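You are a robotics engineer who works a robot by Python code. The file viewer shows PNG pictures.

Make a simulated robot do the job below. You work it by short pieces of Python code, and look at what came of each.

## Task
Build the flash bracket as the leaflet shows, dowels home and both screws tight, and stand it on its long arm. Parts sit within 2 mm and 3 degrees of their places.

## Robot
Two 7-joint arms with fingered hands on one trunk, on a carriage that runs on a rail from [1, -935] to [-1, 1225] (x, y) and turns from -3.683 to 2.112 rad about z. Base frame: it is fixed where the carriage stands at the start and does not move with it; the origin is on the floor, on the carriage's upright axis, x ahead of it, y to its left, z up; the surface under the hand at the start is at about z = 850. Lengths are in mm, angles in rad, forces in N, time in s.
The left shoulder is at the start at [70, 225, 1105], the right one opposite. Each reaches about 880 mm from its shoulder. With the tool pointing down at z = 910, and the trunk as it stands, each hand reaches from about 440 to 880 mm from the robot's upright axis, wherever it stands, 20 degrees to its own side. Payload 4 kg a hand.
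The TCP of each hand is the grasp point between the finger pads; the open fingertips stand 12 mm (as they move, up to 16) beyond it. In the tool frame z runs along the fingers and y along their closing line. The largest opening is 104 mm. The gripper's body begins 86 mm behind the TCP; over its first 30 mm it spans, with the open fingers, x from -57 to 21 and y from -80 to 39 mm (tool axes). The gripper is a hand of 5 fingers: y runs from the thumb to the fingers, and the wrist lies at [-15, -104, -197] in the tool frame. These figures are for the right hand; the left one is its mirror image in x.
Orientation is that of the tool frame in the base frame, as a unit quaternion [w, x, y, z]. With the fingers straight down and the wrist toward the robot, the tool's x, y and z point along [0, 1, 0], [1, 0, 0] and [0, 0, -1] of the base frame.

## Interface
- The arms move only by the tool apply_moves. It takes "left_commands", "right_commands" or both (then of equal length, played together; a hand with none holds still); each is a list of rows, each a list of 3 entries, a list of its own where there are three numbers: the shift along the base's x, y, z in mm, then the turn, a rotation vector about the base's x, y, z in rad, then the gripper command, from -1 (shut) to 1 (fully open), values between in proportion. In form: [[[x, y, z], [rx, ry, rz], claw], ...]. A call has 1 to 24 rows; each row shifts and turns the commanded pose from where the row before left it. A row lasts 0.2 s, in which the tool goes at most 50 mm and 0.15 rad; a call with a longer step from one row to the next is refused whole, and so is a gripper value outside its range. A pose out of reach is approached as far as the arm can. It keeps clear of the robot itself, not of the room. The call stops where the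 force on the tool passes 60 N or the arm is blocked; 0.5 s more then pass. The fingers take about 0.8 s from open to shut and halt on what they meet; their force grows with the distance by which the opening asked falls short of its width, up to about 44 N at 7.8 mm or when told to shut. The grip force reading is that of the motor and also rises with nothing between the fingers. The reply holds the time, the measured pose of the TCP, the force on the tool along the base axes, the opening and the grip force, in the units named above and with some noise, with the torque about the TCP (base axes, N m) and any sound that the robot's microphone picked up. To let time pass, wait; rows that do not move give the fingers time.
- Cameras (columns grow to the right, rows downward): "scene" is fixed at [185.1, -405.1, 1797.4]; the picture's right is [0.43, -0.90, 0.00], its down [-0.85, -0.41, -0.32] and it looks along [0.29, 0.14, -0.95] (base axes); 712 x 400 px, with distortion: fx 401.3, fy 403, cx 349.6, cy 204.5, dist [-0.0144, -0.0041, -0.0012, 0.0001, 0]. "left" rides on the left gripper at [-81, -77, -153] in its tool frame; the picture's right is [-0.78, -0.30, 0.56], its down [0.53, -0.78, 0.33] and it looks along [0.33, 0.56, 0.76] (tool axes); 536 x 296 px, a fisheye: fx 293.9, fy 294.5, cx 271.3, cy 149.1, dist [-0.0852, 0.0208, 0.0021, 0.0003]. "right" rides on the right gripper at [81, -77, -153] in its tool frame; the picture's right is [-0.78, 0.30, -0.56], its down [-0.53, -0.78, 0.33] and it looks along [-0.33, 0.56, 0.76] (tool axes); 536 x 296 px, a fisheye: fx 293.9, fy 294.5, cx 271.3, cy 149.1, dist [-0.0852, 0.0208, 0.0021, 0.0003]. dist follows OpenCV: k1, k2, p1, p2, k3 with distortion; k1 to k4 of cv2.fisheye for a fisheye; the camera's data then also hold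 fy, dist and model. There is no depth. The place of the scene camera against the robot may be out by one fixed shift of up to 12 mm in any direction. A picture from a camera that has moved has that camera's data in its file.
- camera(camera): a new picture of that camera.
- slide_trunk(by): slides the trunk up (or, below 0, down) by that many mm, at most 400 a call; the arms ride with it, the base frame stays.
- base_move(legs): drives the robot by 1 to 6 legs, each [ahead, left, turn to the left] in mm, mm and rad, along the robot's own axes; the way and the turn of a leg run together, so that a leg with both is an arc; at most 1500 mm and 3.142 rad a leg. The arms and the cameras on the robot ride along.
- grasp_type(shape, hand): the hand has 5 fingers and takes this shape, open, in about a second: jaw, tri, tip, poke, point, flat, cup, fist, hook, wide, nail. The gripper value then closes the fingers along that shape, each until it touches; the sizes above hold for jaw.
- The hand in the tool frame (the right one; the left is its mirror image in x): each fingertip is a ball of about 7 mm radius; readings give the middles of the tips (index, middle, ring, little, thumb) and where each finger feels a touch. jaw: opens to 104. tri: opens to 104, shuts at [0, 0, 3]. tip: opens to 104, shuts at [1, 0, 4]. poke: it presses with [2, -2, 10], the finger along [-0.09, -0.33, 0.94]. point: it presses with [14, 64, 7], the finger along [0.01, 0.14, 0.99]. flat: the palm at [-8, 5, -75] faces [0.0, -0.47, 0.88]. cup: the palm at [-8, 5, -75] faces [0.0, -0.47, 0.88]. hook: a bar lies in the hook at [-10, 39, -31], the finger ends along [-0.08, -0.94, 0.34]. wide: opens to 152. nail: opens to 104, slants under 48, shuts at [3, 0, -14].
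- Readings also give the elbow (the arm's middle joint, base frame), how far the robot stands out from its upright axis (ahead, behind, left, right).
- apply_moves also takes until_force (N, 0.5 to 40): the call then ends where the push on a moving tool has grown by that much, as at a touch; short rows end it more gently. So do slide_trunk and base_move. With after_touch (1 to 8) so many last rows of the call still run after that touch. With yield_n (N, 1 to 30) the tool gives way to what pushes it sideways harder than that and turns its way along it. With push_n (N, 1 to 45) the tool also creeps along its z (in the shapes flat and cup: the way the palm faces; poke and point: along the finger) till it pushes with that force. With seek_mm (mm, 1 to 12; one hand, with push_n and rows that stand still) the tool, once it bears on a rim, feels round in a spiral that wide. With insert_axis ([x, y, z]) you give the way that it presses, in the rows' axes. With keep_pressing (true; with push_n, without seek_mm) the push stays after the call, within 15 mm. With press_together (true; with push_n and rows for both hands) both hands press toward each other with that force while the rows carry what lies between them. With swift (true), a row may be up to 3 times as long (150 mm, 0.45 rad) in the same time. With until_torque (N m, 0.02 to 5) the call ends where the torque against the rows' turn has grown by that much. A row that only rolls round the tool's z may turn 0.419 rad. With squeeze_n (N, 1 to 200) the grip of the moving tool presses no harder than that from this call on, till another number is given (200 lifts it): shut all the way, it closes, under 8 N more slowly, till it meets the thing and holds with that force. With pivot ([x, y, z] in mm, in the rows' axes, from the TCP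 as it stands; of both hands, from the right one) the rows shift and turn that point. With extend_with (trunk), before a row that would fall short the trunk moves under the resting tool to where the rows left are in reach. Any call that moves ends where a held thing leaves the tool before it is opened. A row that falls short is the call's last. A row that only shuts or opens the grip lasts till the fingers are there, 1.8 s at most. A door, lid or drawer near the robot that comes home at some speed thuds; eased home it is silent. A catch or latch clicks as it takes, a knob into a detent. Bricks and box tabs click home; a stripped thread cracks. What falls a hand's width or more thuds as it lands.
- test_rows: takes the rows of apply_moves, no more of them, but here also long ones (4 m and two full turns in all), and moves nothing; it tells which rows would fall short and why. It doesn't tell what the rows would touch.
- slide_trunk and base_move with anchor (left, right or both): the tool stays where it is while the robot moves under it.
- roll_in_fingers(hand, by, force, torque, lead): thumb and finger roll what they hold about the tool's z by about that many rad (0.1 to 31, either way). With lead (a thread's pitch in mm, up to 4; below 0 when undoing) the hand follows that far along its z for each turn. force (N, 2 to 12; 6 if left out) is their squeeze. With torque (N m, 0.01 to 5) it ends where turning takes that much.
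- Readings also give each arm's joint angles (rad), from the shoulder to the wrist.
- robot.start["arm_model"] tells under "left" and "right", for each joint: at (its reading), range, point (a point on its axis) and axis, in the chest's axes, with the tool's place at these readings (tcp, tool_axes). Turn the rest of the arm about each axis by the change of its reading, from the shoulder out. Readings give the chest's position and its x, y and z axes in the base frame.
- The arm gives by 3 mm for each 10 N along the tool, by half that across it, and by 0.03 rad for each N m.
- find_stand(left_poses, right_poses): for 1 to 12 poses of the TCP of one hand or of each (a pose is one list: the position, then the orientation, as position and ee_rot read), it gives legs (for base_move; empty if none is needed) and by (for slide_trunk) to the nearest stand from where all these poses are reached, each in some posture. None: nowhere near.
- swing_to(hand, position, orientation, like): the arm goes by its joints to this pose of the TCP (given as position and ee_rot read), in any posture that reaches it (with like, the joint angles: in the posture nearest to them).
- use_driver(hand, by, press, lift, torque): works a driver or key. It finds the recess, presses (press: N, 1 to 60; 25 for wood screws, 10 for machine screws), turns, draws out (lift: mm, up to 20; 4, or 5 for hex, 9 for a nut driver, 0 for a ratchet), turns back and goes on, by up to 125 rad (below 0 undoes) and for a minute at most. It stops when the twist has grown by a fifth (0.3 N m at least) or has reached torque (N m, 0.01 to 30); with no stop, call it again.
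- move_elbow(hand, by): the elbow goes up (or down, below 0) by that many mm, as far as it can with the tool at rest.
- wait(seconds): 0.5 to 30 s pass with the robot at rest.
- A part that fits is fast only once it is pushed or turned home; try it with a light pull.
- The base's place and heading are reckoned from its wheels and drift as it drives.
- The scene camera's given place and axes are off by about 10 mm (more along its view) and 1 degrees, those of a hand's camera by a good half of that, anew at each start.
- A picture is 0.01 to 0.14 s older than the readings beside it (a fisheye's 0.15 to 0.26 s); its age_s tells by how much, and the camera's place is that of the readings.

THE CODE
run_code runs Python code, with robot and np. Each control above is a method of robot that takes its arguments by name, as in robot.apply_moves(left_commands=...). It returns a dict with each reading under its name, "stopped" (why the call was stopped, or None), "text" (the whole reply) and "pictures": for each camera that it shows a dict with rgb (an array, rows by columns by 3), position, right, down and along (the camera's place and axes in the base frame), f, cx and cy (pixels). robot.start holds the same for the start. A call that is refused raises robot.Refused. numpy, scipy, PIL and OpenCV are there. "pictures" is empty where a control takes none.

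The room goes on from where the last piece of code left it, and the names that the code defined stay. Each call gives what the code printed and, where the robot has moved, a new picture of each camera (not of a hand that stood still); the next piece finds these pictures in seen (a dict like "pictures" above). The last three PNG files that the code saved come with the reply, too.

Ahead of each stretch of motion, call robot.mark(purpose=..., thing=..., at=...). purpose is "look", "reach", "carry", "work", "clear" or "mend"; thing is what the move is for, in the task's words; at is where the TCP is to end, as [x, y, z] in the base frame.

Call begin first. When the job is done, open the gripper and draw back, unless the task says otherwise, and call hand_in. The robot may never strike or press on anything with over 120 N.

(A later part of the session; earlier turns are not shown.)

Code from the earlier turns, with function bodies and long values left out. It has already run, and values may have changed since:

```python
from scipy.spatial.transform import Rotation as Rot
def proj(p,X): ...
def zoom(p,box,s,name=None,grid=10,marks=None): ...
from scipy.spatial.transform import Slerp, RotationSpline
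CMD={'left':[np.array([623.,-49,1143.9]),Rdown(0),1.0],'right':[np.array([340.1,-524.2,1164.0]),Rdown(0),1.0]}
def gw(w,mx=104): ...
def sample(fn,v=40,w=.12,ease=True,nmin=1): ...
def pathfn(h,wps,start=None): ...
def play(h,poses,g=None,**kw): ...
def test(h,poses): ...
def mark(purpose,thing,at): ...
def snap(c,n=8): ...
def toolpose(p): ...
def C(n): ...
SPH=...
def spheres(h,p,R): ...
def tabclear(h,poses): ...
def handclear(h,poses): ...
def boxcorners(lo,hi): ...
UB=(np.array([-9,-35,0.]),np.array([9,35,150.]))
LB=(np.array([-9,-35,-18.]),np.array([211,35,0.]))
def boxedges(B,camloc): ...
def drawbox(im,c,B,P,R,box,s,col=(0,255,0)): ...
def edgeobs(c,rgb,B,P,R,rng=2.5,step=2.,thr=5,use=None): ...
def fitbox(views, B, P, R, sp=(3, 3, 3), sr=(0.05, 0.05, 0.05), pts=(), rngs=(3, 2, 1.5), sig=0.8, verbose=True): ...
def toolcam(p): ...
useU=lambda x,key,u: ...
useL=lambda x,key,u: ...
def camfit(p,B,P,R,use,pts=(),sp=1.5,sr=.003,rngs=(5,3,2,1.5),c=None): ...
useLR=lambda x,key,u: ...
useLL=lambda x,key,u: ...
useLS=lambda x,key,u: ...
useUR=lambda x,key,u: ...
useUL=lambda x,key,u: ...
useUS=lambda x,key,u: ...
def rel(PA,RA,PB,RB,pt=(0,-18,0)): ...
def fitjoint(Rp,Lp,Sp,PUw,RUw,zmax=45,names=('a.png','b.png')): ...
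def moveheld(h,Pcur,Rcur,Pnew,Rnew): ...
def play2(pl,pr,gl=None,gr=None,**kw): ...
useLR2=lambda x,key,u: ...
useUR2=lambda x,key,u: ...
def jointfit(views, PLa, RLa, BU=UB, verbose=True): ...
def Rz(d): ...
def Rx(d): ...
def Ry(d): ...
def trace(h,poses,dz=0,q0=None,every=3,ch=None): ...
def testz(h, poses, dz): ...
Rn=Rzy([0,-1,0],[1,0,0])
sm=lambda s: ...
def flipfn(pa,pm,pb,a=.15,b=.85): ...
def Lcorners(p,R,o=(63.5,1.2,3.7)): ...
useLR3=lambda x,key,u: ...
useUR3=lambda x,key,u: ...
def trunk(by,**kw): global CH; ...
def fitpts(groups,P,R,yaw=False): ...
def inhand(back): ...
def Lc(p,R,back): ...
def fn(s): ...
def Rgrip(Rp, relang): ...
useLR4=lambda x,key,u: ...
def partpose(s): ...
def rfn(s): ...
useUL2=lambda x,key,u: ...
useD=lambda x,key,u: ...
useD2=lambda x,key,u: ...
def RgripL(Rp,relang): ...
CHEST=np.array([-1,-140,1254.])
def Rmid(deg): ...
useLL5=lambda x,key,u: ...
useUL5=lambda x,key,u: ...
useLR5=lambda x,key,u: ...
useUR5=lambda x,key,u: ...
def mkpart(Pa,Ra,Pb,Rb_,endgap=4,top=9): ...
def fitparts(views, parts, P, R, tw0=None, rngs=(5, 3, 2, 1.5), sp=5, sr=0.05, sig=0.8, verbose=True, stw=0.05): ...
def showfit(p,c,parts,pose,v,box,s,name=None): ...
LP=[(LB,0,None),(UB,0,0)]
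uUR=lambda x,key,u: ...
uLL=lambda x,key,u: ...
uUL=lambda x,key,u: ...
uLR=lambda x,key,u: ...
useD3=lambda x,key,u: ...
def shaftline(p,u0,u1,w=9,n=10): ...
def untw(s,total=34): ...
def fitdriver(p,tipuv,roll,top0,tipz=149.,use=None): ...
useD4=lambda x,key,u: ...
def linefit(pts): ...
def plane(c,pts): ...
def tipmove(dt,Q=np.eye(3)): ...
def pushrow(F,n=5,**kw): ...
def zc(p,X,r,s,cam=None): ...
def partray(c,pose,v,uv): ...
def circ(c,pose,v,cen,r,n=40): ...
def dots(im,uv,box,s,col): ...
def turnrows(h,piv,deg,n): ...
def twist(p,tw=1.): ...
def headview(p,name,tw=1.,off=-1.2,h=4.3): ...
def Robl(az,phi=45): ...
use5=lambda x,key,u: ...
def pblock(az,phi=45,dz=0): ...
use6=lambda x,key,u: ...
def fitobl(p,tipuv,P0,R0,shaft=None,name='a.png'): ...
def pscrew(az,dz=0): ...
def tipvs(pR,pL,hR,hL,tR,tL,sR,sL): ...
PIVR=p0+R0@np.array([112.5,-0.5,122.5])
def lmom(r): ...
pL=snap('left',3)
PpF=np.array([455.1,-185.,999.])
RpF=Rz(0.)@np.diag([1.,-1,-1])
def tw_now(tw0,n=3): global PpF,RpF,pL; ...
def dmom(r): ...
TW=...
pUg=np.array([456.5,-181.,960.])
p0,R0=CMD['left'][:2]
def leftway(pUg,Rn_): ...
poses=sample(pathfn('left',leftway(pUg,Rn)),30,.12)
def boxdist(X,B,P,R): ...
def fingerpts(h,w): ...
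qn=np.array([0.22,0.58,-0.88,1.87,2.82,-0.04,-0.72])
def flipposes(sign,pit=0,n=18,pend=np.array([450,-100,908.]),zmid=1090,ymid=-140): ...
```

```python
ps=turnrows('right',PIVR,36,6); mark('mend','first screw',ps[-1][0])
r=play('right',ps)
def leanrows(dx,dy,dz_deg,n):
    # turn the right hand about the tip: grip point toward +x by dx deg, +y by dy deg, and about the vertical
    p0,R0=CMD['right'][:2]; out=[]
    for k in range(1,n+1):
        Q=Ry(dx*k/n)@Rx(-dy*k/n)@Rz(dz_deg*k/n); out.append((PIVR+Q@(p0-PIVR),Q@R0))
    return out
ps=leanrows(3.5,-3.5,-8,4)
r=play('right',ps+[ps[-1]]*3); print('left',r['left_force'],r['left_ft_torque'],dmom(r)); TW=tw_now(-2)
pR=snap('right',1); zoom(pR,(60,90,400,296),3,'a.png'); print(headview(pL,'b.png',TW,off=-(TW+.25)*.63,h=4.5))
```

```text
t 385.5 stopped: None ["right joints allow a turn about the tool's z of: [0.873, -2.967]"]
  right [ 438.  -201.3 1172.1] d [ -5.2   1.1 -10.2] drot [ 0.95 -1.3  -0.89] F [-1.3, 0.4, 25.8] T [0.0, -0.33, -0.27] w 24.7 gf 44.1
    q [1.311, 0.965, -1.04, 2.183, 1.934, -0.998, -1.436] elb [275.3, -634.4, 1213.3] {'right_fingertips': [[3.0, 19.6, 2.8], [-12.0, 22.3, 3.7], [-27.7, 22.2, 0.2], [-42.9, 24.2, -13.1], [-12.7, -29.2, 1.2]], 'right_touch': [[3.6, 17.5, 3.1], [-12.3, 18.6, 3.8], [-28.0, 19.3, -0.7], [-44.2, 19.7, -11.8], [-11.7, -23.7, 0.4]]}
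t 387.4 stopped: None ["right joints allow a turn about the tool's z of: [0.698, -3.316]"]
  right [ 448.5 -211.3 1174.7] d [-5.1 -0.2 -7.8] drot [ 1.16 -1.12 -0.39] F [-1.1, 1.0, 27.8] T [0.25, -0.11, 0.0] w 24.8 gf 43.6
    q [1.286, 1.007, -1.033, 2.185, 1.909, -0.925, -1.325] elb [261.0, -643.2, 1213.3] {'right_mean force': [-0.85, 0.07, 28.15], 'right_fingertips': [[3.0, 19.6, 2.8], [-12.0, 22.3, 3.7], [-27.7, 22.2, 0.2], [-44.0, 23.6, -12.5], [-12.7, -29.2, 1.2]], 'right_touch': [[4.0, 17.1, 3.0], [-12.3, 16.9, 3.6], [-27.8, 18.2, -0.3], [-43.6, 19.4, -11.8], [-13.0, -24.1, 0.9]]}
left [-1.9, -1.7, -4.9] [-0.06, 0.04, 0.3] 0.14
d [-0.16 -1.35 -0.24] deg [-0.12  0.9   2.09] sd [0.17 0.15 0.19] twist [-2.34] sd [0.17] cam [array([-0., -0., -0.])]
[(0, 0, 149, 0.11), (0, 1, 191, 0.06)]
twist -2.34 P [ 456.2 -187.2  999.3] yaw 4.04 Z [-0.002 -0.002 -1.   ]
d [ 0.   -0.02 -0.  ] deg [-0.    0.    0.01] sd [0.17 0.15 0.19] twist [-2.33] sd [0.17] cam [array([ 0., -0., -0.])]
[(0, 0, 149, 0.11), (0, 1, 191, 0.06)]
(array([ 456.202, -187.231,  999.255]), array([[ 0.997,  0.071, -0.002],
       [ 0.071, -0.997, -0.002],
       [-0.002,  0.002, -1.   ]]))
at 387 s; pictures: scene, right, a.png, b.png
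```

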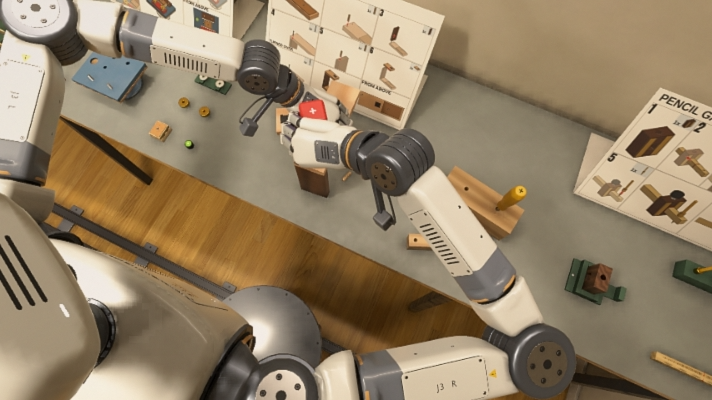

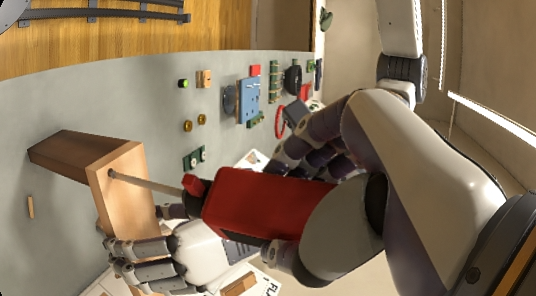

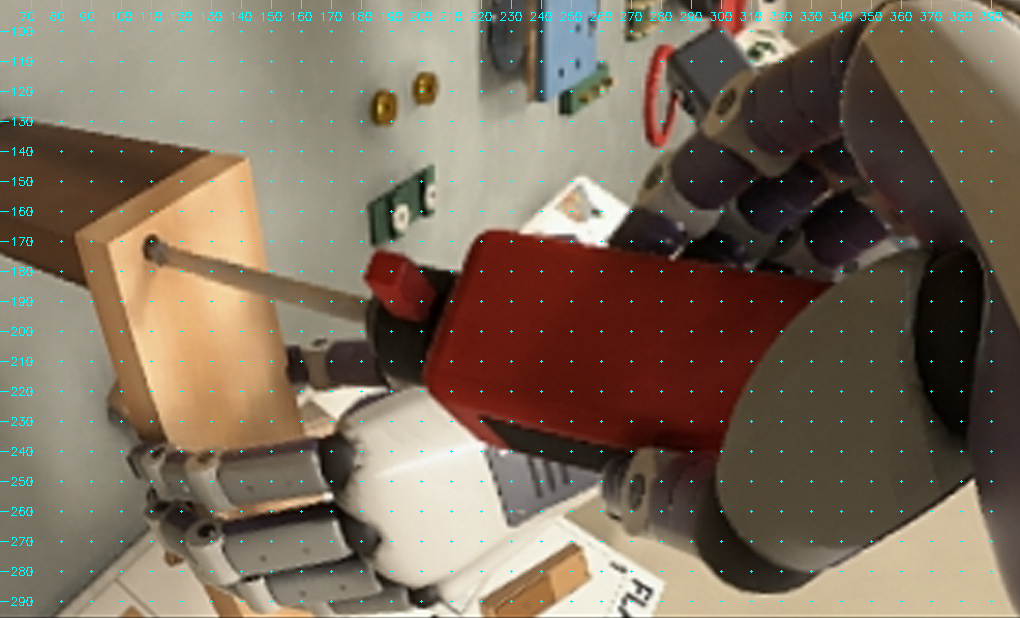

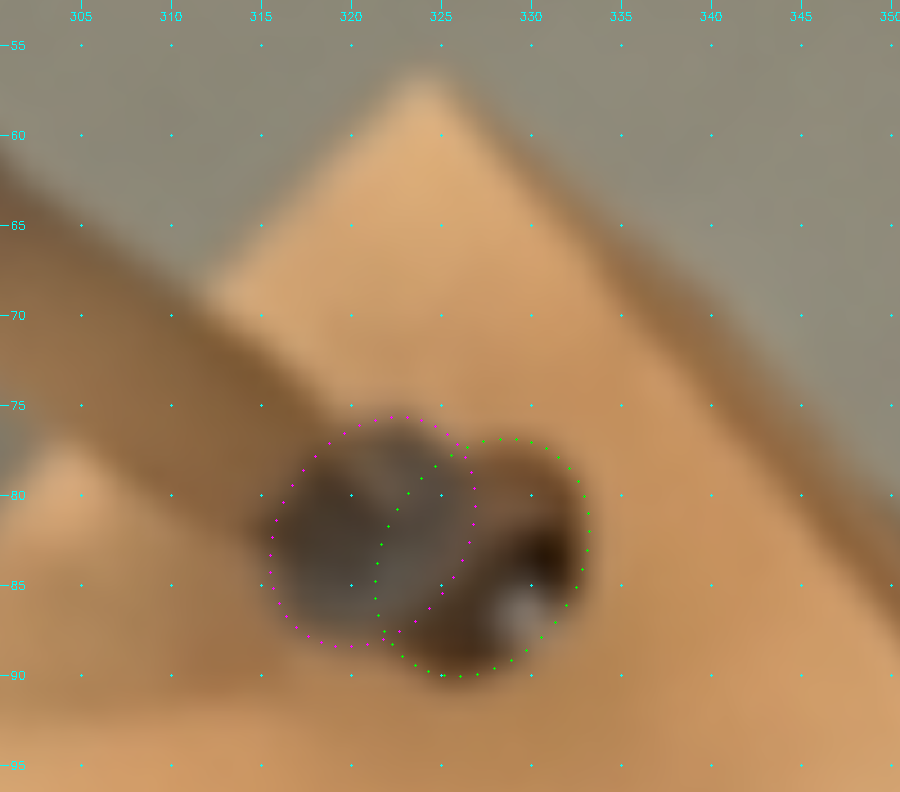

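```python
ps=leanrows(3.5,-0.5,0,3); mark('mend','first screw',ps[-1][0])
r=play('right',ps+[ps[-1]]*3); print('left',r['left_force'],r['left_ft_torque'],dmom(r))
pivL=PpF+RpF@[0,-18,-9]
p0,R0=CMD['left'][:2]; Q=Rz(1.6); p1=pivL+Q@(p0-pivL)+[0,0,-1.2]
mark('mend','long arm',p1)
r=play('left',[(p1,Q@R0)]*4,squeeze_n=10); print('dmom',dmom(r),'right',r['right_force'],r['right_ft_torque']); TW=tw_now(TW)
```

```text
t 388.6 stopped: None ["right joints allow a turn about the tool's z of: [0.698, -3.491]"]
  right [ 458.6 -212.7 1174.5] d [-5.1 -0.1 -7.6] drot [ 1.49 -1.03 -0.35] F [1.1, -0.2, 29.3] T [0.24, -0.08, 0.03] w 24.8 gf 44.1
    q [1.299, 0.986, -1.047, 2.114, 1.984, -0.951, -1.358] elb [269.1, -641.6, 1212.9] {'right_mean force': [1.07, -0.2, 29.05], 'right_fingertips': [[3.0, 19.6, 2.8], [-12.0, 22.3, 3.7], [-27.7, 22.2, 0.2], [-44.0, 23.6, -12.5], [-12.7, -29.2, 1.2]], 'right_touch': [[3.9, 16.8, 3.0], [-12.3, 18.1, 4.2], [-28.3, 19.4, -0.1], [-44.5, 19.0, -12.0], [-13.0, -23.8, 1.0]]}
left [-1.6, -2.1, -5.5] [-0.09, 0.01, 0.22] 0.03
t 389.9 stopped: None ["left joints allow a turn about the tool's z of: [2.618, 0.0]"]
  left [ 536.9 -176.5 1012.3] d [ 0.1 -1.5  3.8] drot [ 0.09 -0.21  0.09] F [-0.1, -2.4, -2.7] T [-0.04, 0.0, 0.16] w 63.5 gf 10.2
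    q [1.773, 0.403, -1.984, 1.676, 1.813, -0.567, -0.44] elb [386.6, 203.1, 1317.6] {'left_mean force': [-1.42, -4.12, -3.93], 'left_fingertips': [[-6.8, 43.0, 4.2], [10.7, 44.1, 3.8], [26.5, 43.5, 0.8], [42.8, 38.2, -12.6], [2.1, -36.0, 3.7]], 'left_touch': [[-6.9, 39.2, 3.8], [9.6, 38.7, 3.9], [25.5, 37.8, 0.5], None, [2.8, -30.7, 2.2]]}
dmom -0.03 right [1.1, 1.0, 29.0] [0.3, -0.07, -0.05]
d [ 0.08  0.55 -0.34] deg [ 0.24 -0.3   0.25] sd [0.17 0.15 0.19] twist [-1.66] sd [0.17] cam [array([ 0.,  0., -0.])]
[(0, 0, 145, 0.11), (0, 1, 193, 0.06)]
twist -1.66 P [ 456.3 -186.7  998.9] yaw 4.29 Z [ 0.003  0.002 -1.   ]
at 390 s; pictures: scene, right, left
```

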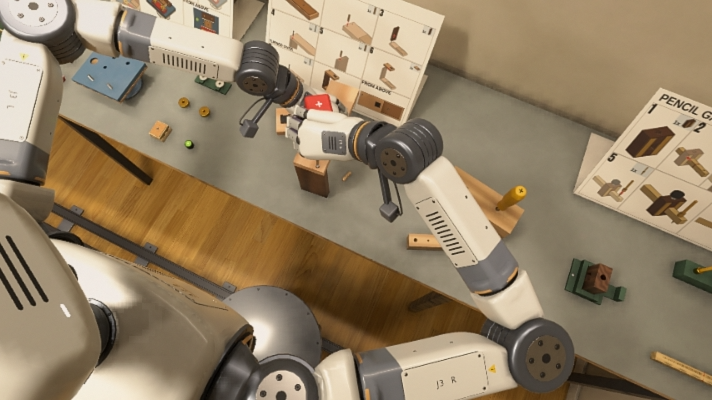

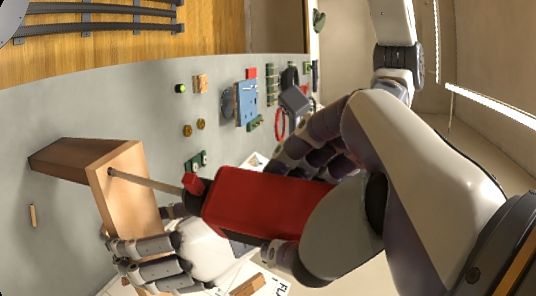

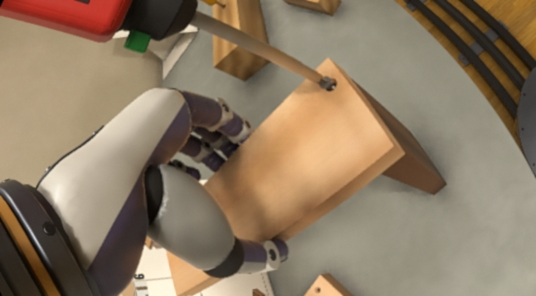

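```python
def lstep(dy,dyaw,dz=0,dx=0):
    global TW
    p0,R0=CMD['left'][:2]; p1=p0+[dx,dy,dz]; mark('mend','long arm',p1)
    r=play('left',[(p1,Rz(dyaw)@R0)]*3); print('dmom',dmom(r),'right',r['right_force'],r['right_ft_torque']); TW=tw_now(TW,4); return r
r=lstep(0.8,2.2,-0.7)
```

```text
t 390.8 stopped: None ["left joints allow a turn about the tool's z of: [2.618, 0.0]"]
  left [ 535.4 -172.7 1011.4] d [-1.4  1.5  3.6] drot [ 0.14 -0.33 -0.15] F [0.3, -1.1, 1.4] T [0.02, 0.03, 0.03] w 65.7 gf 10.1
    q [1.799, 0.394, -2.023, 1.689, 1.791, -0.534, -0.374] elb [381.9, 201.8, 1322.5] {'left_mean force': [0.83, -2.2, -0.75], 'left_fingertips': [[-7.3, 42.2, 4.8], [10.2, 43.3, 3.4], [27.7, 43.4, 0.2], [42.8, 38.2, -12.6], [1.2, -37.2, 2.9]], 'left_touch': [[-6.1, 38.7, 4.5], [10.2, 38.0, 2.8], [26.8, 37.9, -0.3], None, [2.0, -32.3, 3.0]]}
dmom -0.05 right [0.6, 0.1, 29.5] [0.24, -0.1, 0.02]
d [-0.64  1.6   0.44] deg [-0.   -0.01  1.66] sd [0.17 0.15 0.19] twist [-0.02] sd [0.17] cam [array([-0.,  0.,  0.])]
[(0, 0, 139, 0.1), (0, 1, 192, 0.06)]
twist -0.02 P [ 455.6 -185.1  999.3] yaw 5.95 Z [ 0.003  0.002 -1.   ]
at 391 s; pictures: scene
```

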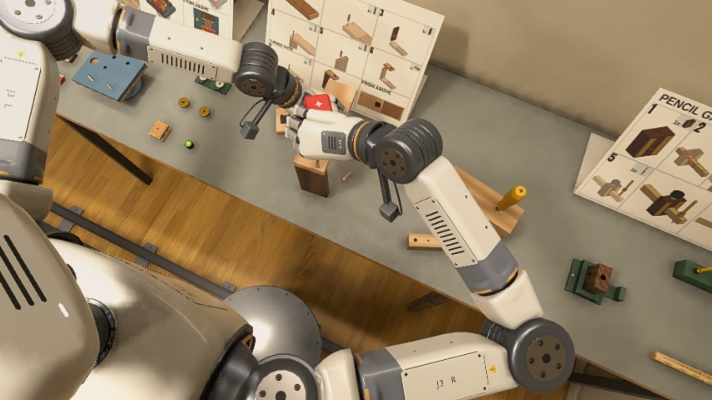

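```python
r=lstep(-0.9,0,0.5)
p0,R0=CMD['left'][:2]
mark('clear','long arm',p0)
r=play('left',[(p0,R0)]*3,g=[gw(66),gw(72),gw(78)]); print('right',r['right_force'],r['right_ft_torque']); TW=tw_now(TW,4)
print(headview(pL,'b.png',TW,off=-(TW+.25)*.63,h=4.5))
```

```text
t 391.7 stopped: None ["left joints allow a turn about the tool's z of: [2.618, 0.0]"]
  left [ 535.3 -174.9 1012.8] d [-1.5  0.2  4.5] drot [ 0.05 -0.33 -0.39] F [1.3, 1.0, 2.4] T [0.04, 0.02, -0.06] w 65.3 gf 10.0
    q [1.798, 0.393, -2.021, 1.688, 1.792, -0.538, -0.379] elb [381.7, 195.8, 1323.3] {'left_mean force': [1.4, 0.04, 1.79], 'left_fingertips': [[-5.9, 43.2, 3.7], [11.1, 43.2, 3.7], [27.7, 43.4, 0.2], [42.8, 38.2, -12.6], [1.2, -37.2, 2.9]], 'left_touch': [[-6.0, 38.8, 4.5], [10.7, 36.4, 3.4], [27.2, 37.0, -0.2], None, [2.0, -32.2, 3.0]]}
dmom 0.04 right [0.4, -0.4, 27.9] [0.22, -0.03, 0.0]
d [-0.28 -1.51  0.02] deg [ 0.02 -0.    0.25] sd [0.17 0.15 0.19] twist [-0.01] sd [0.17] cam [array([-0., -0.,  0.])]
[(0, 0, 139, 0.09), (0, 1, 192, 0.06)]
twist -0.01 P [ 455.4 -186.6  999.4] yaw 6.2 Z [ 0.003  0.002 -1.   ]
t 394.4 stopped: None ["left joints allow a turn about the tool's z of: [2.618, 0.0]"]
  left [ 537.9 -174.3 1010.4] d [1.1 0.8 2.1] drot [-0.12 -0.11  0.06] F [0.6, 0.4, 0.1] T [0.0, -0.03, 0.0] w 77.7 gf 0.0
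    q [1.789, 0.393, -2.016, 1.679, 1.796, -0.539, -0.38] elb [384.9, 198.2, 1322.1] {'left_mean force': [0.32, 0.05, -0.28], 'left_fingertips': [[-5.8, 45.8, 4.2], [11.0, 46.6, 3.1], [27.1, 46.4, 0.2], [41.4, 44.7, -12.5], [0.2, -46.7, 3.4]]}
right [0.8, 0.9, 28.5] [0.24, -0.09, -0.01]
d [ 2.07 -2.15  0.12] deg [-0.32  0.38  1.07] sd [0.17 0.15 0.19] twist [0.35] sd [0.17] cam [array([ 0., -0.,  0.])]
[(0, 0, 145, 0.09), (0, 1, 192, 0.06)]
twist 0.35 P [ 457.4 -188.7  999.5] yaw 7.26 Z [-0.003 -0.003 -1.   ]
d [ 0.04 -0.03  0.01] deg [-0.01 -0.    0.01] sd [0.17 0.15 0.19] twist [0.35] sd [0.17] cam [array([ 0., -0.,  0.])]
[(0, 0, 145, 0.09), (0, 1, 192, 0.06)]
(array([ 457.47 , -188.747,  999.494]), array([[ 0.992,  0.127, -0.003],
       [ 0.127, -0.992, -0.003],
       [-0.004,  0.003, -1.   ]]))
at 394 s; pictures: scene, left, b.png
```

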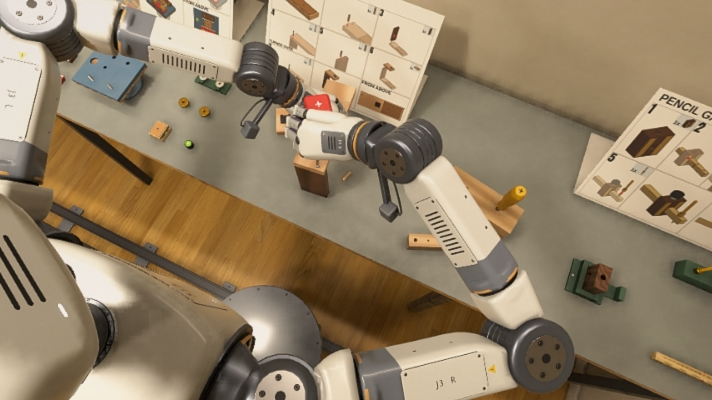

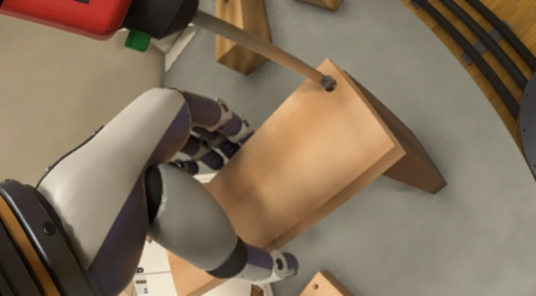

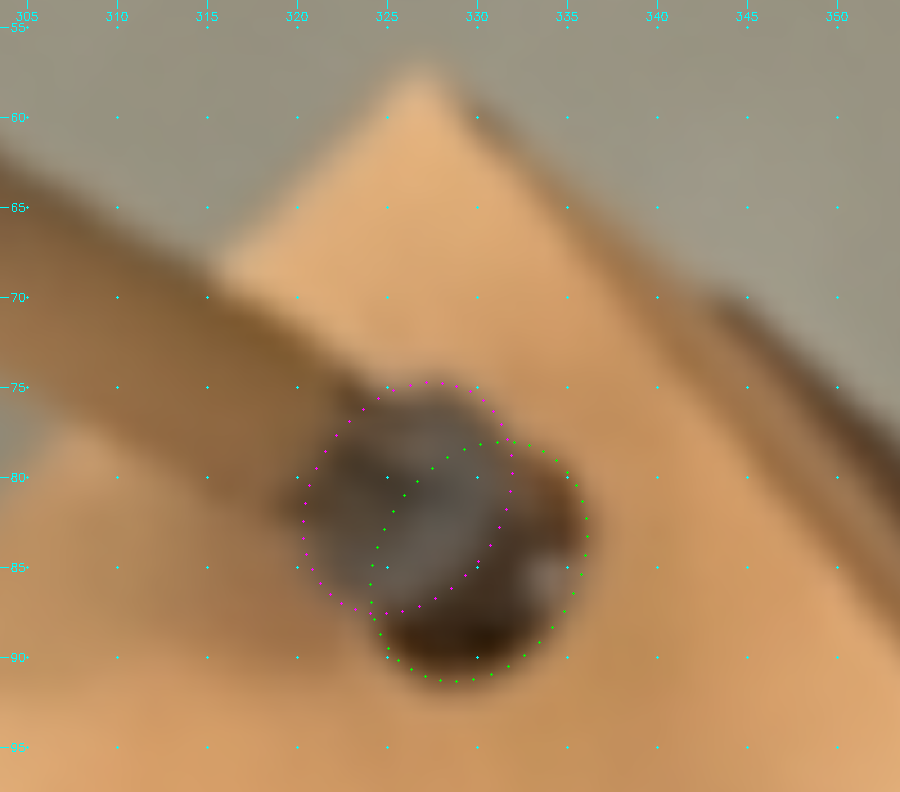

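```python
yd=np.array([np.sin(np.radians(6.5)),-np.cos(np.radians(6.5)),0])
for k in range(6):
    st=9.2 if k==0 else (0.55 if TW>0.15 else 0.35)
    p0,R0=CMD['left'][:2]; p1=p0+yd*st; mark('mend','long arm',p1)
    ps=[(p0+yd*st*f,R0) for f in ((.45,.8,.95,1) if k==0 else (1,))]
    r=play('left',ps); TW=tw_now(TW,4)
    if TW<-0.08: break
```

```text
t 395.6 stopped: None ["left joints allow a turn about the tool's z of: [2.443, 0.0]"]
  left [ 540.  -184.1 1009.7] d [2.1 0.1 1.4] drot [-0.11 -0.11 -0.06] F [0.1, 1.8, -0.4] T [-0.01, -0.02, 0.02] w 77.4 gf 0.0
    q [1.782, 0.368, -2.011, 1.658, 1.792, -0.539, -0.372] elb [389.7, 190.9, 1319.4] {'left_fingertips': [[-5.8, 45.8, 4.2], [11.0, 46.6, 3.1], [26.5, 47.3, 0.2], [41.4, 44.7, -12.5], [0.0, -48.4, 3.0]], 'left_touch': [None, None, None, None, [-0.5, -40.9, 1.7]]}
d [-2.02  0.77 -0.11] deg [ 0.23 -0.25 -0.53] sd [0.16 0.15 0.2 ] twist [0.35] sd [0.17] cam [array([-0.,  0., -0.])]
[(0, 0, 138, 0.08), (0, 1, 193, 0.07)]
twist 0.35 P [ 455.4 -187.9  999.4] yaw 6.74 Z [ 0.001  0.001 -1.   ]
t 396.2 stopped: None ["left joints allow a turn about the tool's z of: [2.443, 0.0]"]
  left [ 537.4 -184.8 1009.4] d [-0.5 -0.1  1.1] drot [ 0.01 -0.1  -0.04] F [0.1, 0.8, -1.1] T [-0.02, 0.03, -0.02] w 79.3 gf 0.1
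    q [1.782, 0.367, -2.011, 1.658, 1.791, -0.539, -0.368] elb [389.4, 188.3, 1319.6] {'left_fingertips': [[-5.8, 45.8, 4.2], [11.0, 46.6, 3.1], [26.5, 47.3, 0.2], [41.4, 44.7, -12.5], [-0.7, -47.3, 2.5]], 'left_touch': [None, None, None, None, [0.0, -39.8, 1.4]]}
d [ 0.11  2.58 -0.4 ] deg [ 0.12 -0.13 -1.51] sd [0.16 0.15 0.2 ] twist [0.14] sd [0.17] cam [array([ 0.,  0., -0.])]
[(0, 0, 140, 0.1), (0, 1, 192, 0.08)]
twist 0.14 P [ 455.5 -185.4  999. ] yaw 5.23 Z [ 0.003  0.003 -1.   ]
t 396.6 stopped: None ["left joints allow a turn about the tool's z of: [2.443, 0.0]"]
  left [ 537.4 -184.9 1009.3] d [-0.6  0.2  1. ] drot [-0.11 -0.11 -0.06] F [-0.1, 1.0, -0.1] T [0.0, 0.0, 0.01] w 77.5 gf 0.0
    q [1.782, 0.367, -2.011, 1.658, 1.791, -0.539, -0.37] elb [389.4, 188.3, 1319.6] {'left_fingertips': [[-5.8, 45.8, 4.2], [11.0, 46.6, 3.1], [26.5, 47.3, 0.2], [41.4, 44.7, -12.5], [-0.7, -47.3, 2.5]], 'left_touch': [None, None, None, None, [-0.2, -40.2, 1.9]]}
d [-0.24 -0.18  0.02] deg [ 0.03 -0.02 -0.4 ] sd [0.16 0.15 0.2 ] twist [0.15] sd [0.17] cam [array([-0., -0.,  0.])]
[(0, 0, 141, 0.11), (0, 1, 192, 0.08)]
twist 0.15 P [ 455.3 -185.5  999. ] yaw 4.83 Z [ 0.004  0.003 -1.   ]
t 397.4 stopped: None ["left joints allow a turn about the tool's z of: [2.443, 0.0]"]
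  left [ 537.9 -185.  1009.5] d [-0.1  0.6  1.2] drot [-0.23  0.   -0.06] F [1.2, 1.7, 0.0] T [-0.04, 0.03, -0.02] w 76.6 gf 0.0
    q [1.782, 0.365, -2.009, 1.656, 1.792, -0.539, -0.372] elb [389.9, 188.3, 1314.1] {'left_fingertips': [[-5.8, 45.8, 4.2], [11.0, 46.6, 3.1], [26.5, 47.3, 0.2], [41.4, 44.7, -12.5], [-0.7, -47.3, 2.5]], 'left_touch': [None, None, None, None, [-0.1, -40.4, 2.4]]}
d [ 0.4  -0.16  0.09] deg [-0.02  0.01 -0.13] sd [0.16 0.15 0.2 ] twist [0.21] sd [0.17] cam [array([ 0., -0.,  0.])]
[(0, 0, 142, 0.1), (0, 1, 192, 0.07)]
twist 0.21 P [ 455.7 -185.7  999.1] yaw 4.7 Z [ 0.004  0.003 -1.   ]
t 398.2 stopped: None ["left joints allow a turn about the tool's z of: [2.443, 0.0]"]
  left [ 539.6 -186.3 1009.1] d [ 1.5 -0.1  0.8] drot [-0.1  -0.11 -0.17] F [-0.1, 0.3, 0.9] T [0.0, 0.01, -0.01] w 79.1 gf 0.0
    q [1.782, 0.363, -2.009, 1.653, 1.791, -0.541, -0.368] elb [391.1, 189.4, 1314.0] {'left_fingertips': [[-5.8, 45.8, 4.2], [11.0, 46.6, 3.1], [26.5, 47.3, 0.2], [41.4, 44.7, -12.5], [-0.7, -47.3, 2.5]], 'left_touch': [None, None, None, None, [0.2, -40.7, 1.2]]}
d [ 1.2  -1.05  0.51] deg [-0.11  0.06 -0.08] sd [0.16 0.15 0.2 ] twist [0.19] sd [0.17] cam [array([ 0., -0.,  0.])]
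[(0, 0, 140, 0.11), (0, 1, 191, 0.07)]
twist 0.19 P [ 456.9 -186.8  999.6] yaw 4.62 Z [ 0.003  0.001 -1.   ]
t 399.0 stopped: None ["left joints allow a turn about the tool's z of: [2.443, 0.0]"]
  left [ 539.8 -186.9 1009.3] d [ 1.6 -0.2  1. ] drot [-0.23  0.   -0.06] F [0.8, 1.3, -0.6] T [-0.03, 0.01, -0.01] w 77.2 gf 0.0
    q [1.782, 0.361, -2.009, 1.653, 1.791, -0.539, -0.367] elb [390.1, 185.4, 1319.8] {'left_fingertips': [[-5.8, 45.8, 4.2], [11.0, 46.6, 3.1], [26.5, 47.3, 0.2], [41.4, 44.7, -12.5], [-0.7, -47.3, 2.5]], 'left_touch': [None, None, None, None, [0.1, -39.4, 2.1]]}
d [-0.56 -0.08 -0.33] deg [-0.   -0.08 -1.09] sd [0.16 0.15 0.2 ] twist [-0.03] sd [0.18] cam [array([-0., -0., -0.])]
[(0, 0, 141, 0.11), (0, 1, 191, 0.08)]
twist -0.03 P [ 456.3 -186.8  999.3] yaw 3.53 Z [ 0.004  0.001 -1.   ]
at 399 s; pictures: scene, left
```

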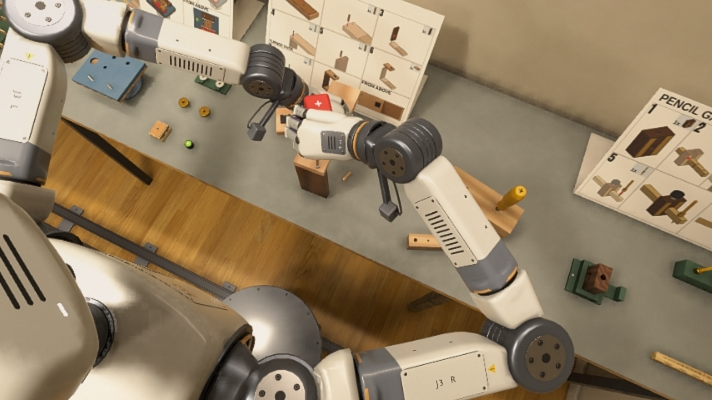

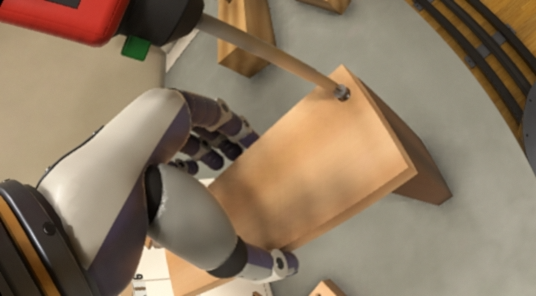

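```python
for k in range(3):
    p0,R0=CMD['left'][:2]; p1=p0+yd*0.6; mark('mend','long arm',p1)
    r=play('left',[(p1,R0)]); TW=tw_now(TW,6)
    if TW<-0.15: break
print('right',r['right_force'],r['right_ft_torque']); print(headview(pL,'b.png',TW,off=-(TW+.3)*.63,h=4.5))
```

```text
t 399.6 stopped: None ["left joints allow a turn about the tool's z of: [2.443, 0.0]"]
  left [ 539.7 -187.4 1009.7] d [ 1.5 -0.1  1.4] drot [-0.22 -0.11 -0.07] F [-0.5, 1.2, 0.2] T [-0.01, -0.02, 0.01] w 77.0 gf 0.0
    q [1.78, 0.36, -2.009, 1.651, 1.791, -0.539, -0.368] elb [390.1, 185.4, 1319.8] {'left_fingertips': [[-5.8, 45.8, 4.2], [11.0, 46.6, 3.1], [26.5, 47.3, 0.2], [41.4, 44.7, -12.5], [-0.7, -47.3, 2.5]], 'left_touch': [None, None, None, None, [0.1, -40.9, 2.4]]}
d [-0.08 -0.22  0.37] deg [-0.04 -0.01  0.07] sd [0.16 0.15 0.2 ] twist [-0.04] sd [0.17] cam [array([-0., -0.,  0.])]
[(0, 0, 140, 0.11), (0, 1, 190, 0.07)]
twist -0.04 P [ 456.3 -187.1  999.6] yaw 3.6 Z [ 0.004  0.    -1.   ]
t 400.3 stopped: None ["left joints allow a turn about the tool's z of: [2.443, 0.0]"]
  left [ 540.  -187.7 1010.2] d [1.7 0.2 1.9] drot [-0.12 -0.11  0.06] F [-1.0, 1.7, 0.1] T [0.05, 0.0, 0.0] w 79.6 gf 0.1
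    q [1.78, 0.358, -2.007, 1.649, 1.791, -0.541, -0.368] elb [390.1, 185.4, 1319.8] {'left_fingertips': [[-5.8, 45.8, 4.2], [11.0, 46.6, 3.1], [26.5, 47.3, 0.2], [41.4, 44.7, -12.5], [-0.7, -47.3, 2.5]], 'left_touch': [None, None, None, None, [-0.2, -39.3, 0.4]]}
d [0.1  0.37 0.59] deg [-0.01  0.19 -0.12] sd [0.16 0.15 0.2 ] twist [-0.03] sd [0.18] cam [array([0., 0., 0.])]
[(0, 0, 140, 0.11), (0, 1, 190, 0.07)]
twist -0.03 P [ 456.3 -186.7 1000.2] yaw 3.48 Z [ 0.001  0.    -1.   ]
t 400.7 stopped: None ["left joints allow a turn about the tool's z of: [2.443, 0.0]"]
  left [ 540.  -187.8 1010.1] d [1.6 0.7 1.8] drot [-0.12  0.12 -0.05] F [0.0, 1.6, -0.3] T [0.01, -0.04, 0.01] w 77.5 gf 0.1
    q [1.78, 0.358, -2.007, 1.649, 1.791, -0.541, -0.367] elb [386.1, 184.7, 1318.7] {'left_fingertips': [[-5.8, 45.8, 4.2], [11.0, 46.6, 3.1], [26.5, 47.3, 0.2], [41.4, 44.7, -12.5], [-0.7, -47.3, 2.5]], 'left_touch': [None, None, None, None, [-0.6, -39.5, 2.1]]}
d [-0.48 -0.37  0.08] deg [ 0.   -0.06 -0.37] sd [0.16 0.15 0.2 ] twist [-0.1] sd [0.18] cam [array([-0., -0.,  0.])]
[(0, 0, 139, 0.11), (0, 1, 191, 0.07)]
twist -0.1 P [ 455.9 -187.  1000.3] yaw 3.11 Z [ 0.002  0.    -1.   ]
right [0.4, -0.6, 28.1] [0.18, -0.11, 0.01]
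d [-0.01 -0.01  0.  ] deg [-0.  0. -0.] sd [0.16 0.15 0.2 ] twist [-0.1] sd [0.18] cam [array([-0., -0.,  0.])]
[(0, 0, 139, 0.11), (0, 1, 191, 0.07)]
(array([ 455.861, -187.055, 1000.322]), array([[ 0.999,  0.054,  0.002],
       [ 0.054, -0.999,  0.   ],
       [ 0.002,  0.   , -1.   ]]))
at 401 s; pictures: scene, b.png
```

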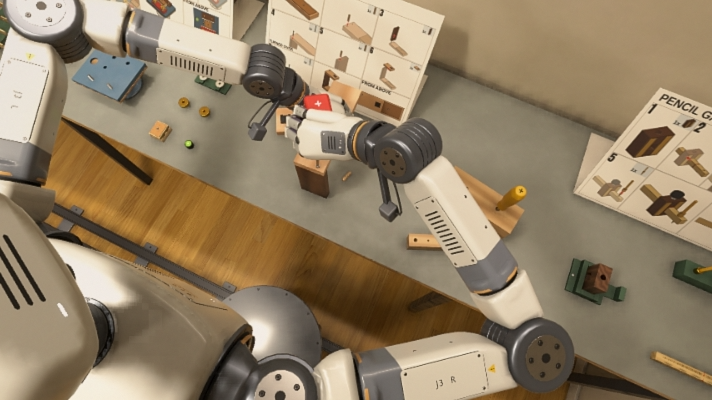

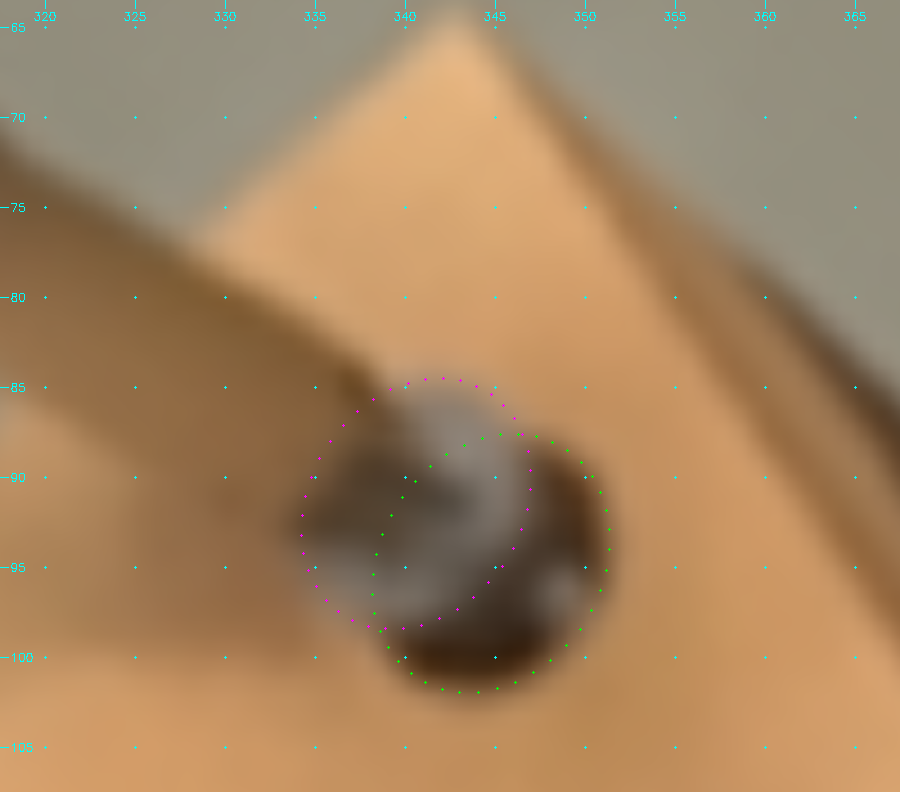

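```python
Rn2=Rz(3.3)@Rn; pUg=np.array([455.8,-184.,960.])
p0,R0=CMD['left'][:2]; sl=Slerp([0,1],Rot.from_matrix([R0,Rn2])); S=lambda s:sl(s).as_matrix()
ydir=Rz(3.3)@np.array([0,1.,0])
wps=[(p0+[-1,8,6],R0),(p0+[0,14,34],S(0.0)),(p0+[0,70,52],S(.12)),(np.array([512,-66,1030.]),S(.55)),(np.array([462,-80,972.]),S(.93)),(pUg+ydir*60,Rn2),(pUg,Rn2)]
poses=sample(pathfn('left',wps),30,.12); n=len(poses); print(n,handclear('left',poses))
gs=[gw(float(np.interp(i,[0,2,7,15,n],[84,94,94,56,56]))) for i in range(n)]
cl=[]
for (p,R),g in zip(poses,gs):
    a=fingerpts('left',(g+1)*52); X=p+a[:,:3]@R.T; cl.append((int((boxdist(X,LB,PpF,RpF)-a[:,3]).min()),int((boxdist(X,UB,PpF,RpF)-a[:,3]).min())))
print(cl); test('left',poses)
```

```text
24 51
[(2, 62), (13, 72), (27, 84), (36, 93), (38, 98), (38, 101), (38, 103), (40, 104), (42, 104), (46, 103), (49, 102), (51, 100), (53, 96), (54, 91), (55, 86), (57, 80), (58, 76), (58, 72), (59, 67), (50, 50), (34, 26), (26, 16), (25, 17), (25, 17)]
every row is in reach
left fingertips at the last pose, as now bent (base frame): [[504.0, -185.0, 967.0], [505.0, -184.0, 950.0], [504.0, -181.0, 934.0], [502.0, -169.0, 919.0], [411.0, -190.0, 961.0]]
at 401 s; pictures: scene
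```

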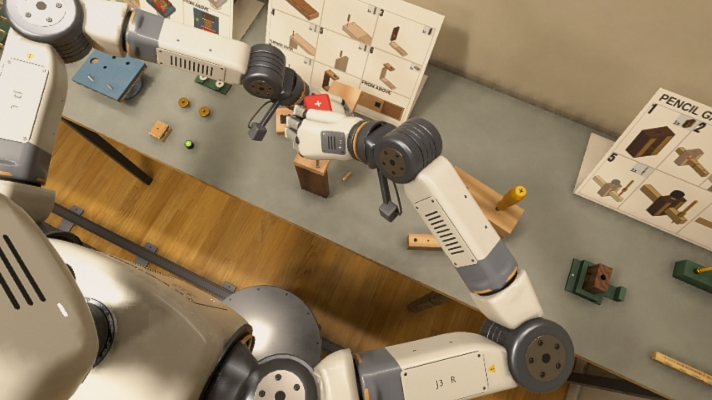

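```python
mark('reach','upright',pUg)
p0,R0=CMD['left'][:2]
poses2=[(p0+[-.5,4,0],R0)]+poses; gs2=[gw(82)]+gs
r=play('left',poses2,g=gs2,squeeze_n=200); print('right',r['right_force'],r['right_ft_torque'],r['chest position'] if 'chest position' in r else '')
pL=snap('left',6); pR=snap('right',4); zoom(pL,(0,0,536,296),2.5,'a.png',grid=50)
```

```text
t 403.8 stopped: None ["left joints allow a turn about the tool's z of: [2.793, -0.698]"]
  left [ 514.9  -66.1 1032.2] d [ 1.9 -0.   1. ] drot [-0.24 -0.   -0.21] F [0.4, 0.2, 0.5] T [-0.03, 0.05, 0.01] w 69.6 gf 0.0
    q [1.157, 0.972, -1.463, 1.77, 2.517, -0.471, -0.588] elb [259.8, 355.4, 1176.0] {'left_fingertips': [[-5.7, 41.2, 4.0], [10.9, 43.7, 3.8], [26.7, 45.3, 0.1], [42.7, 46.3, -13.9], [0.1, -38.8, 4.5]]}
t 406.7 stopped: None ["left joints allow a turn about the tool's z of: [2.967, -3.316]"]
  left [ 457.8 -184.6  961.4] d [ 2.  -0.6  1.4] drot [-0.05 -0.29  0.08] F [-0.7, 0.2, -0.2] T [-0.02, -0.03, 0.0] w 55.7 gf 0.2
    q [0.145, 0.524, -0.826, 1.869, 2.349, -0.01, -0.321] elb [127.3, 244.3, 962.5] {'left_fingertips': [[-6.4, 34.9, 4.0], [11.2, 34.9, 4.2], [26.2, 35.9, -0.9], [42.4, 38.3, -11.7], [0.4, -36.0, 2.4]]}
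right [0.9, -0.8, 28.6] [0.24, -0.07, 0.0] [-2.4, -140.5, 1259.2]
at 407 s; pictures: scene, left, a.png
```

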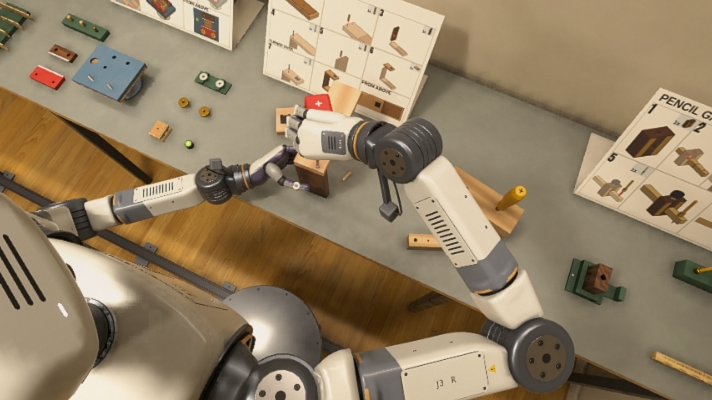

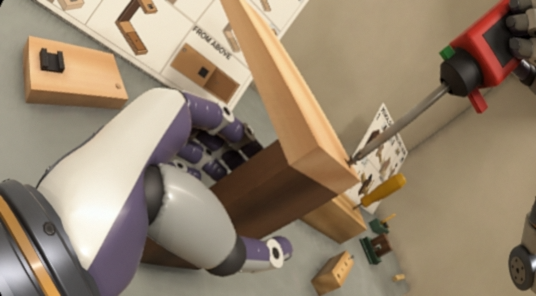

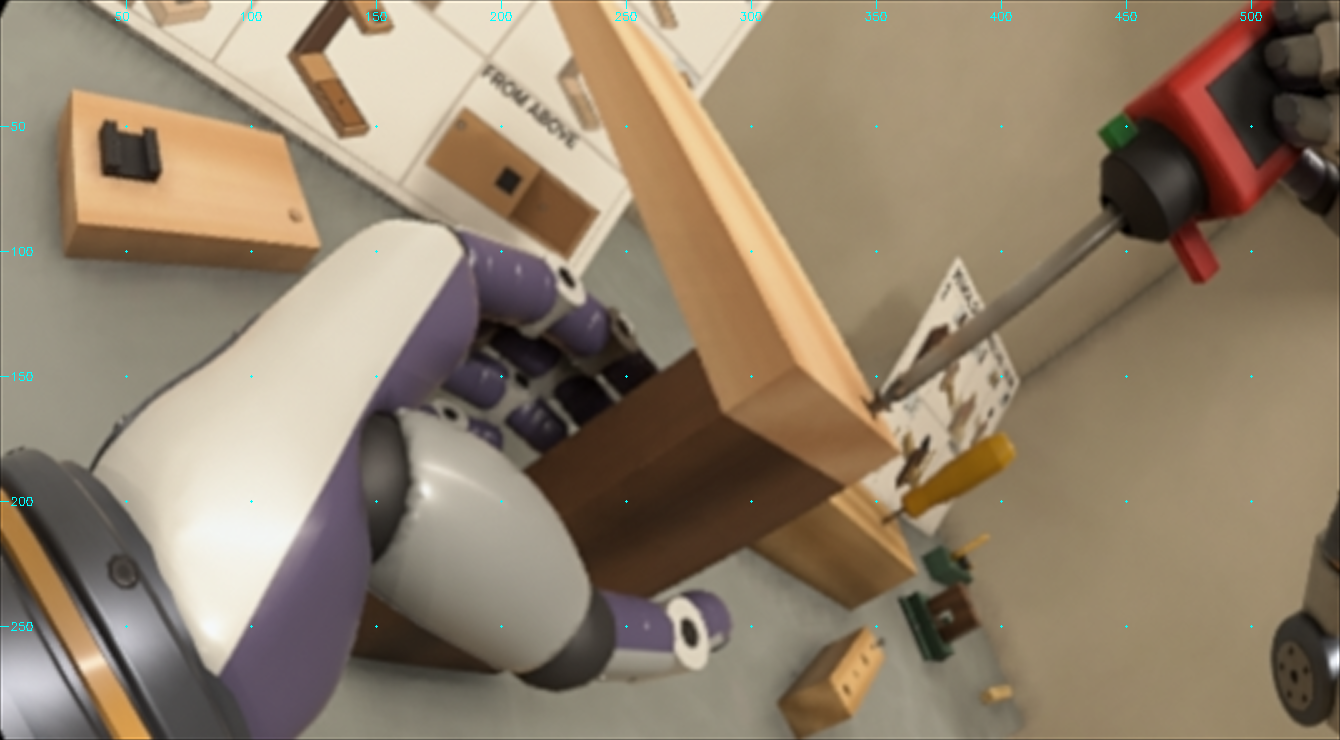

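```python
uLS=lambda x,key,u: u[1]>15 and not(np.hypot(u[0]-350,u[1]-162)<12) and not(key[0]==0 and key!=(0,0,0) and key!=(0,0,1))
uUS=lambda x,key,u: x[2]>4 and ((u[0]>222 and u[1]<185) or (u[0]>238 and u[1]<232))
cL=C(pL)
(Pq,Rq),ps=fitparts([(cL,pL['rgb'],[uLS,uUS],.5)],LP,PpF,RpF,tw0=[0],rngs=(8,5,3,2,1.5))
showfit(pL,cL,LP,ps,0,(200,60,400,260),6,'a.png')
Pt,Rt=toolpose(pL); print('L in tool',(Pq+Rq@[0,0,40]-Pt)@Rt,np.degrees(Rot.from_matrix(Rt.T@Rq@(Rn.T@np.diag([1.,-1,-1])).T).as_rotvec()),Pq,Rq)
zoom(pL,(330,140,375,185),20,'b.png',grid=5,marks=proj(cL,[ps(0,0)[0]+ps(0,0)[1]@[0,18,-18-h] for h in (0,4.4)]))
```

```text
d [ 0.21 -4.14 -1.55] deg [ 0.27  0.38 -0.75] sd [0.21 0.16 0.26] twist [-0.27] sd [0.34] cam [array([ 0., -0., -0.])]
[(0, 0, 218, 0.11), (0, 1, 45, 0.09)]
L in tool [ 1.4   -1.721  4.966] [ 1.093  0.372 -0.491] [ 456.08  -191.192  998.774] [[ 0.999  0.041 -0.005]
 [ 0.041 -0.999  0.005]
 [-0.005 -0.005 -1.   ]]
at 407 s; pictures: a.png, b.png
```

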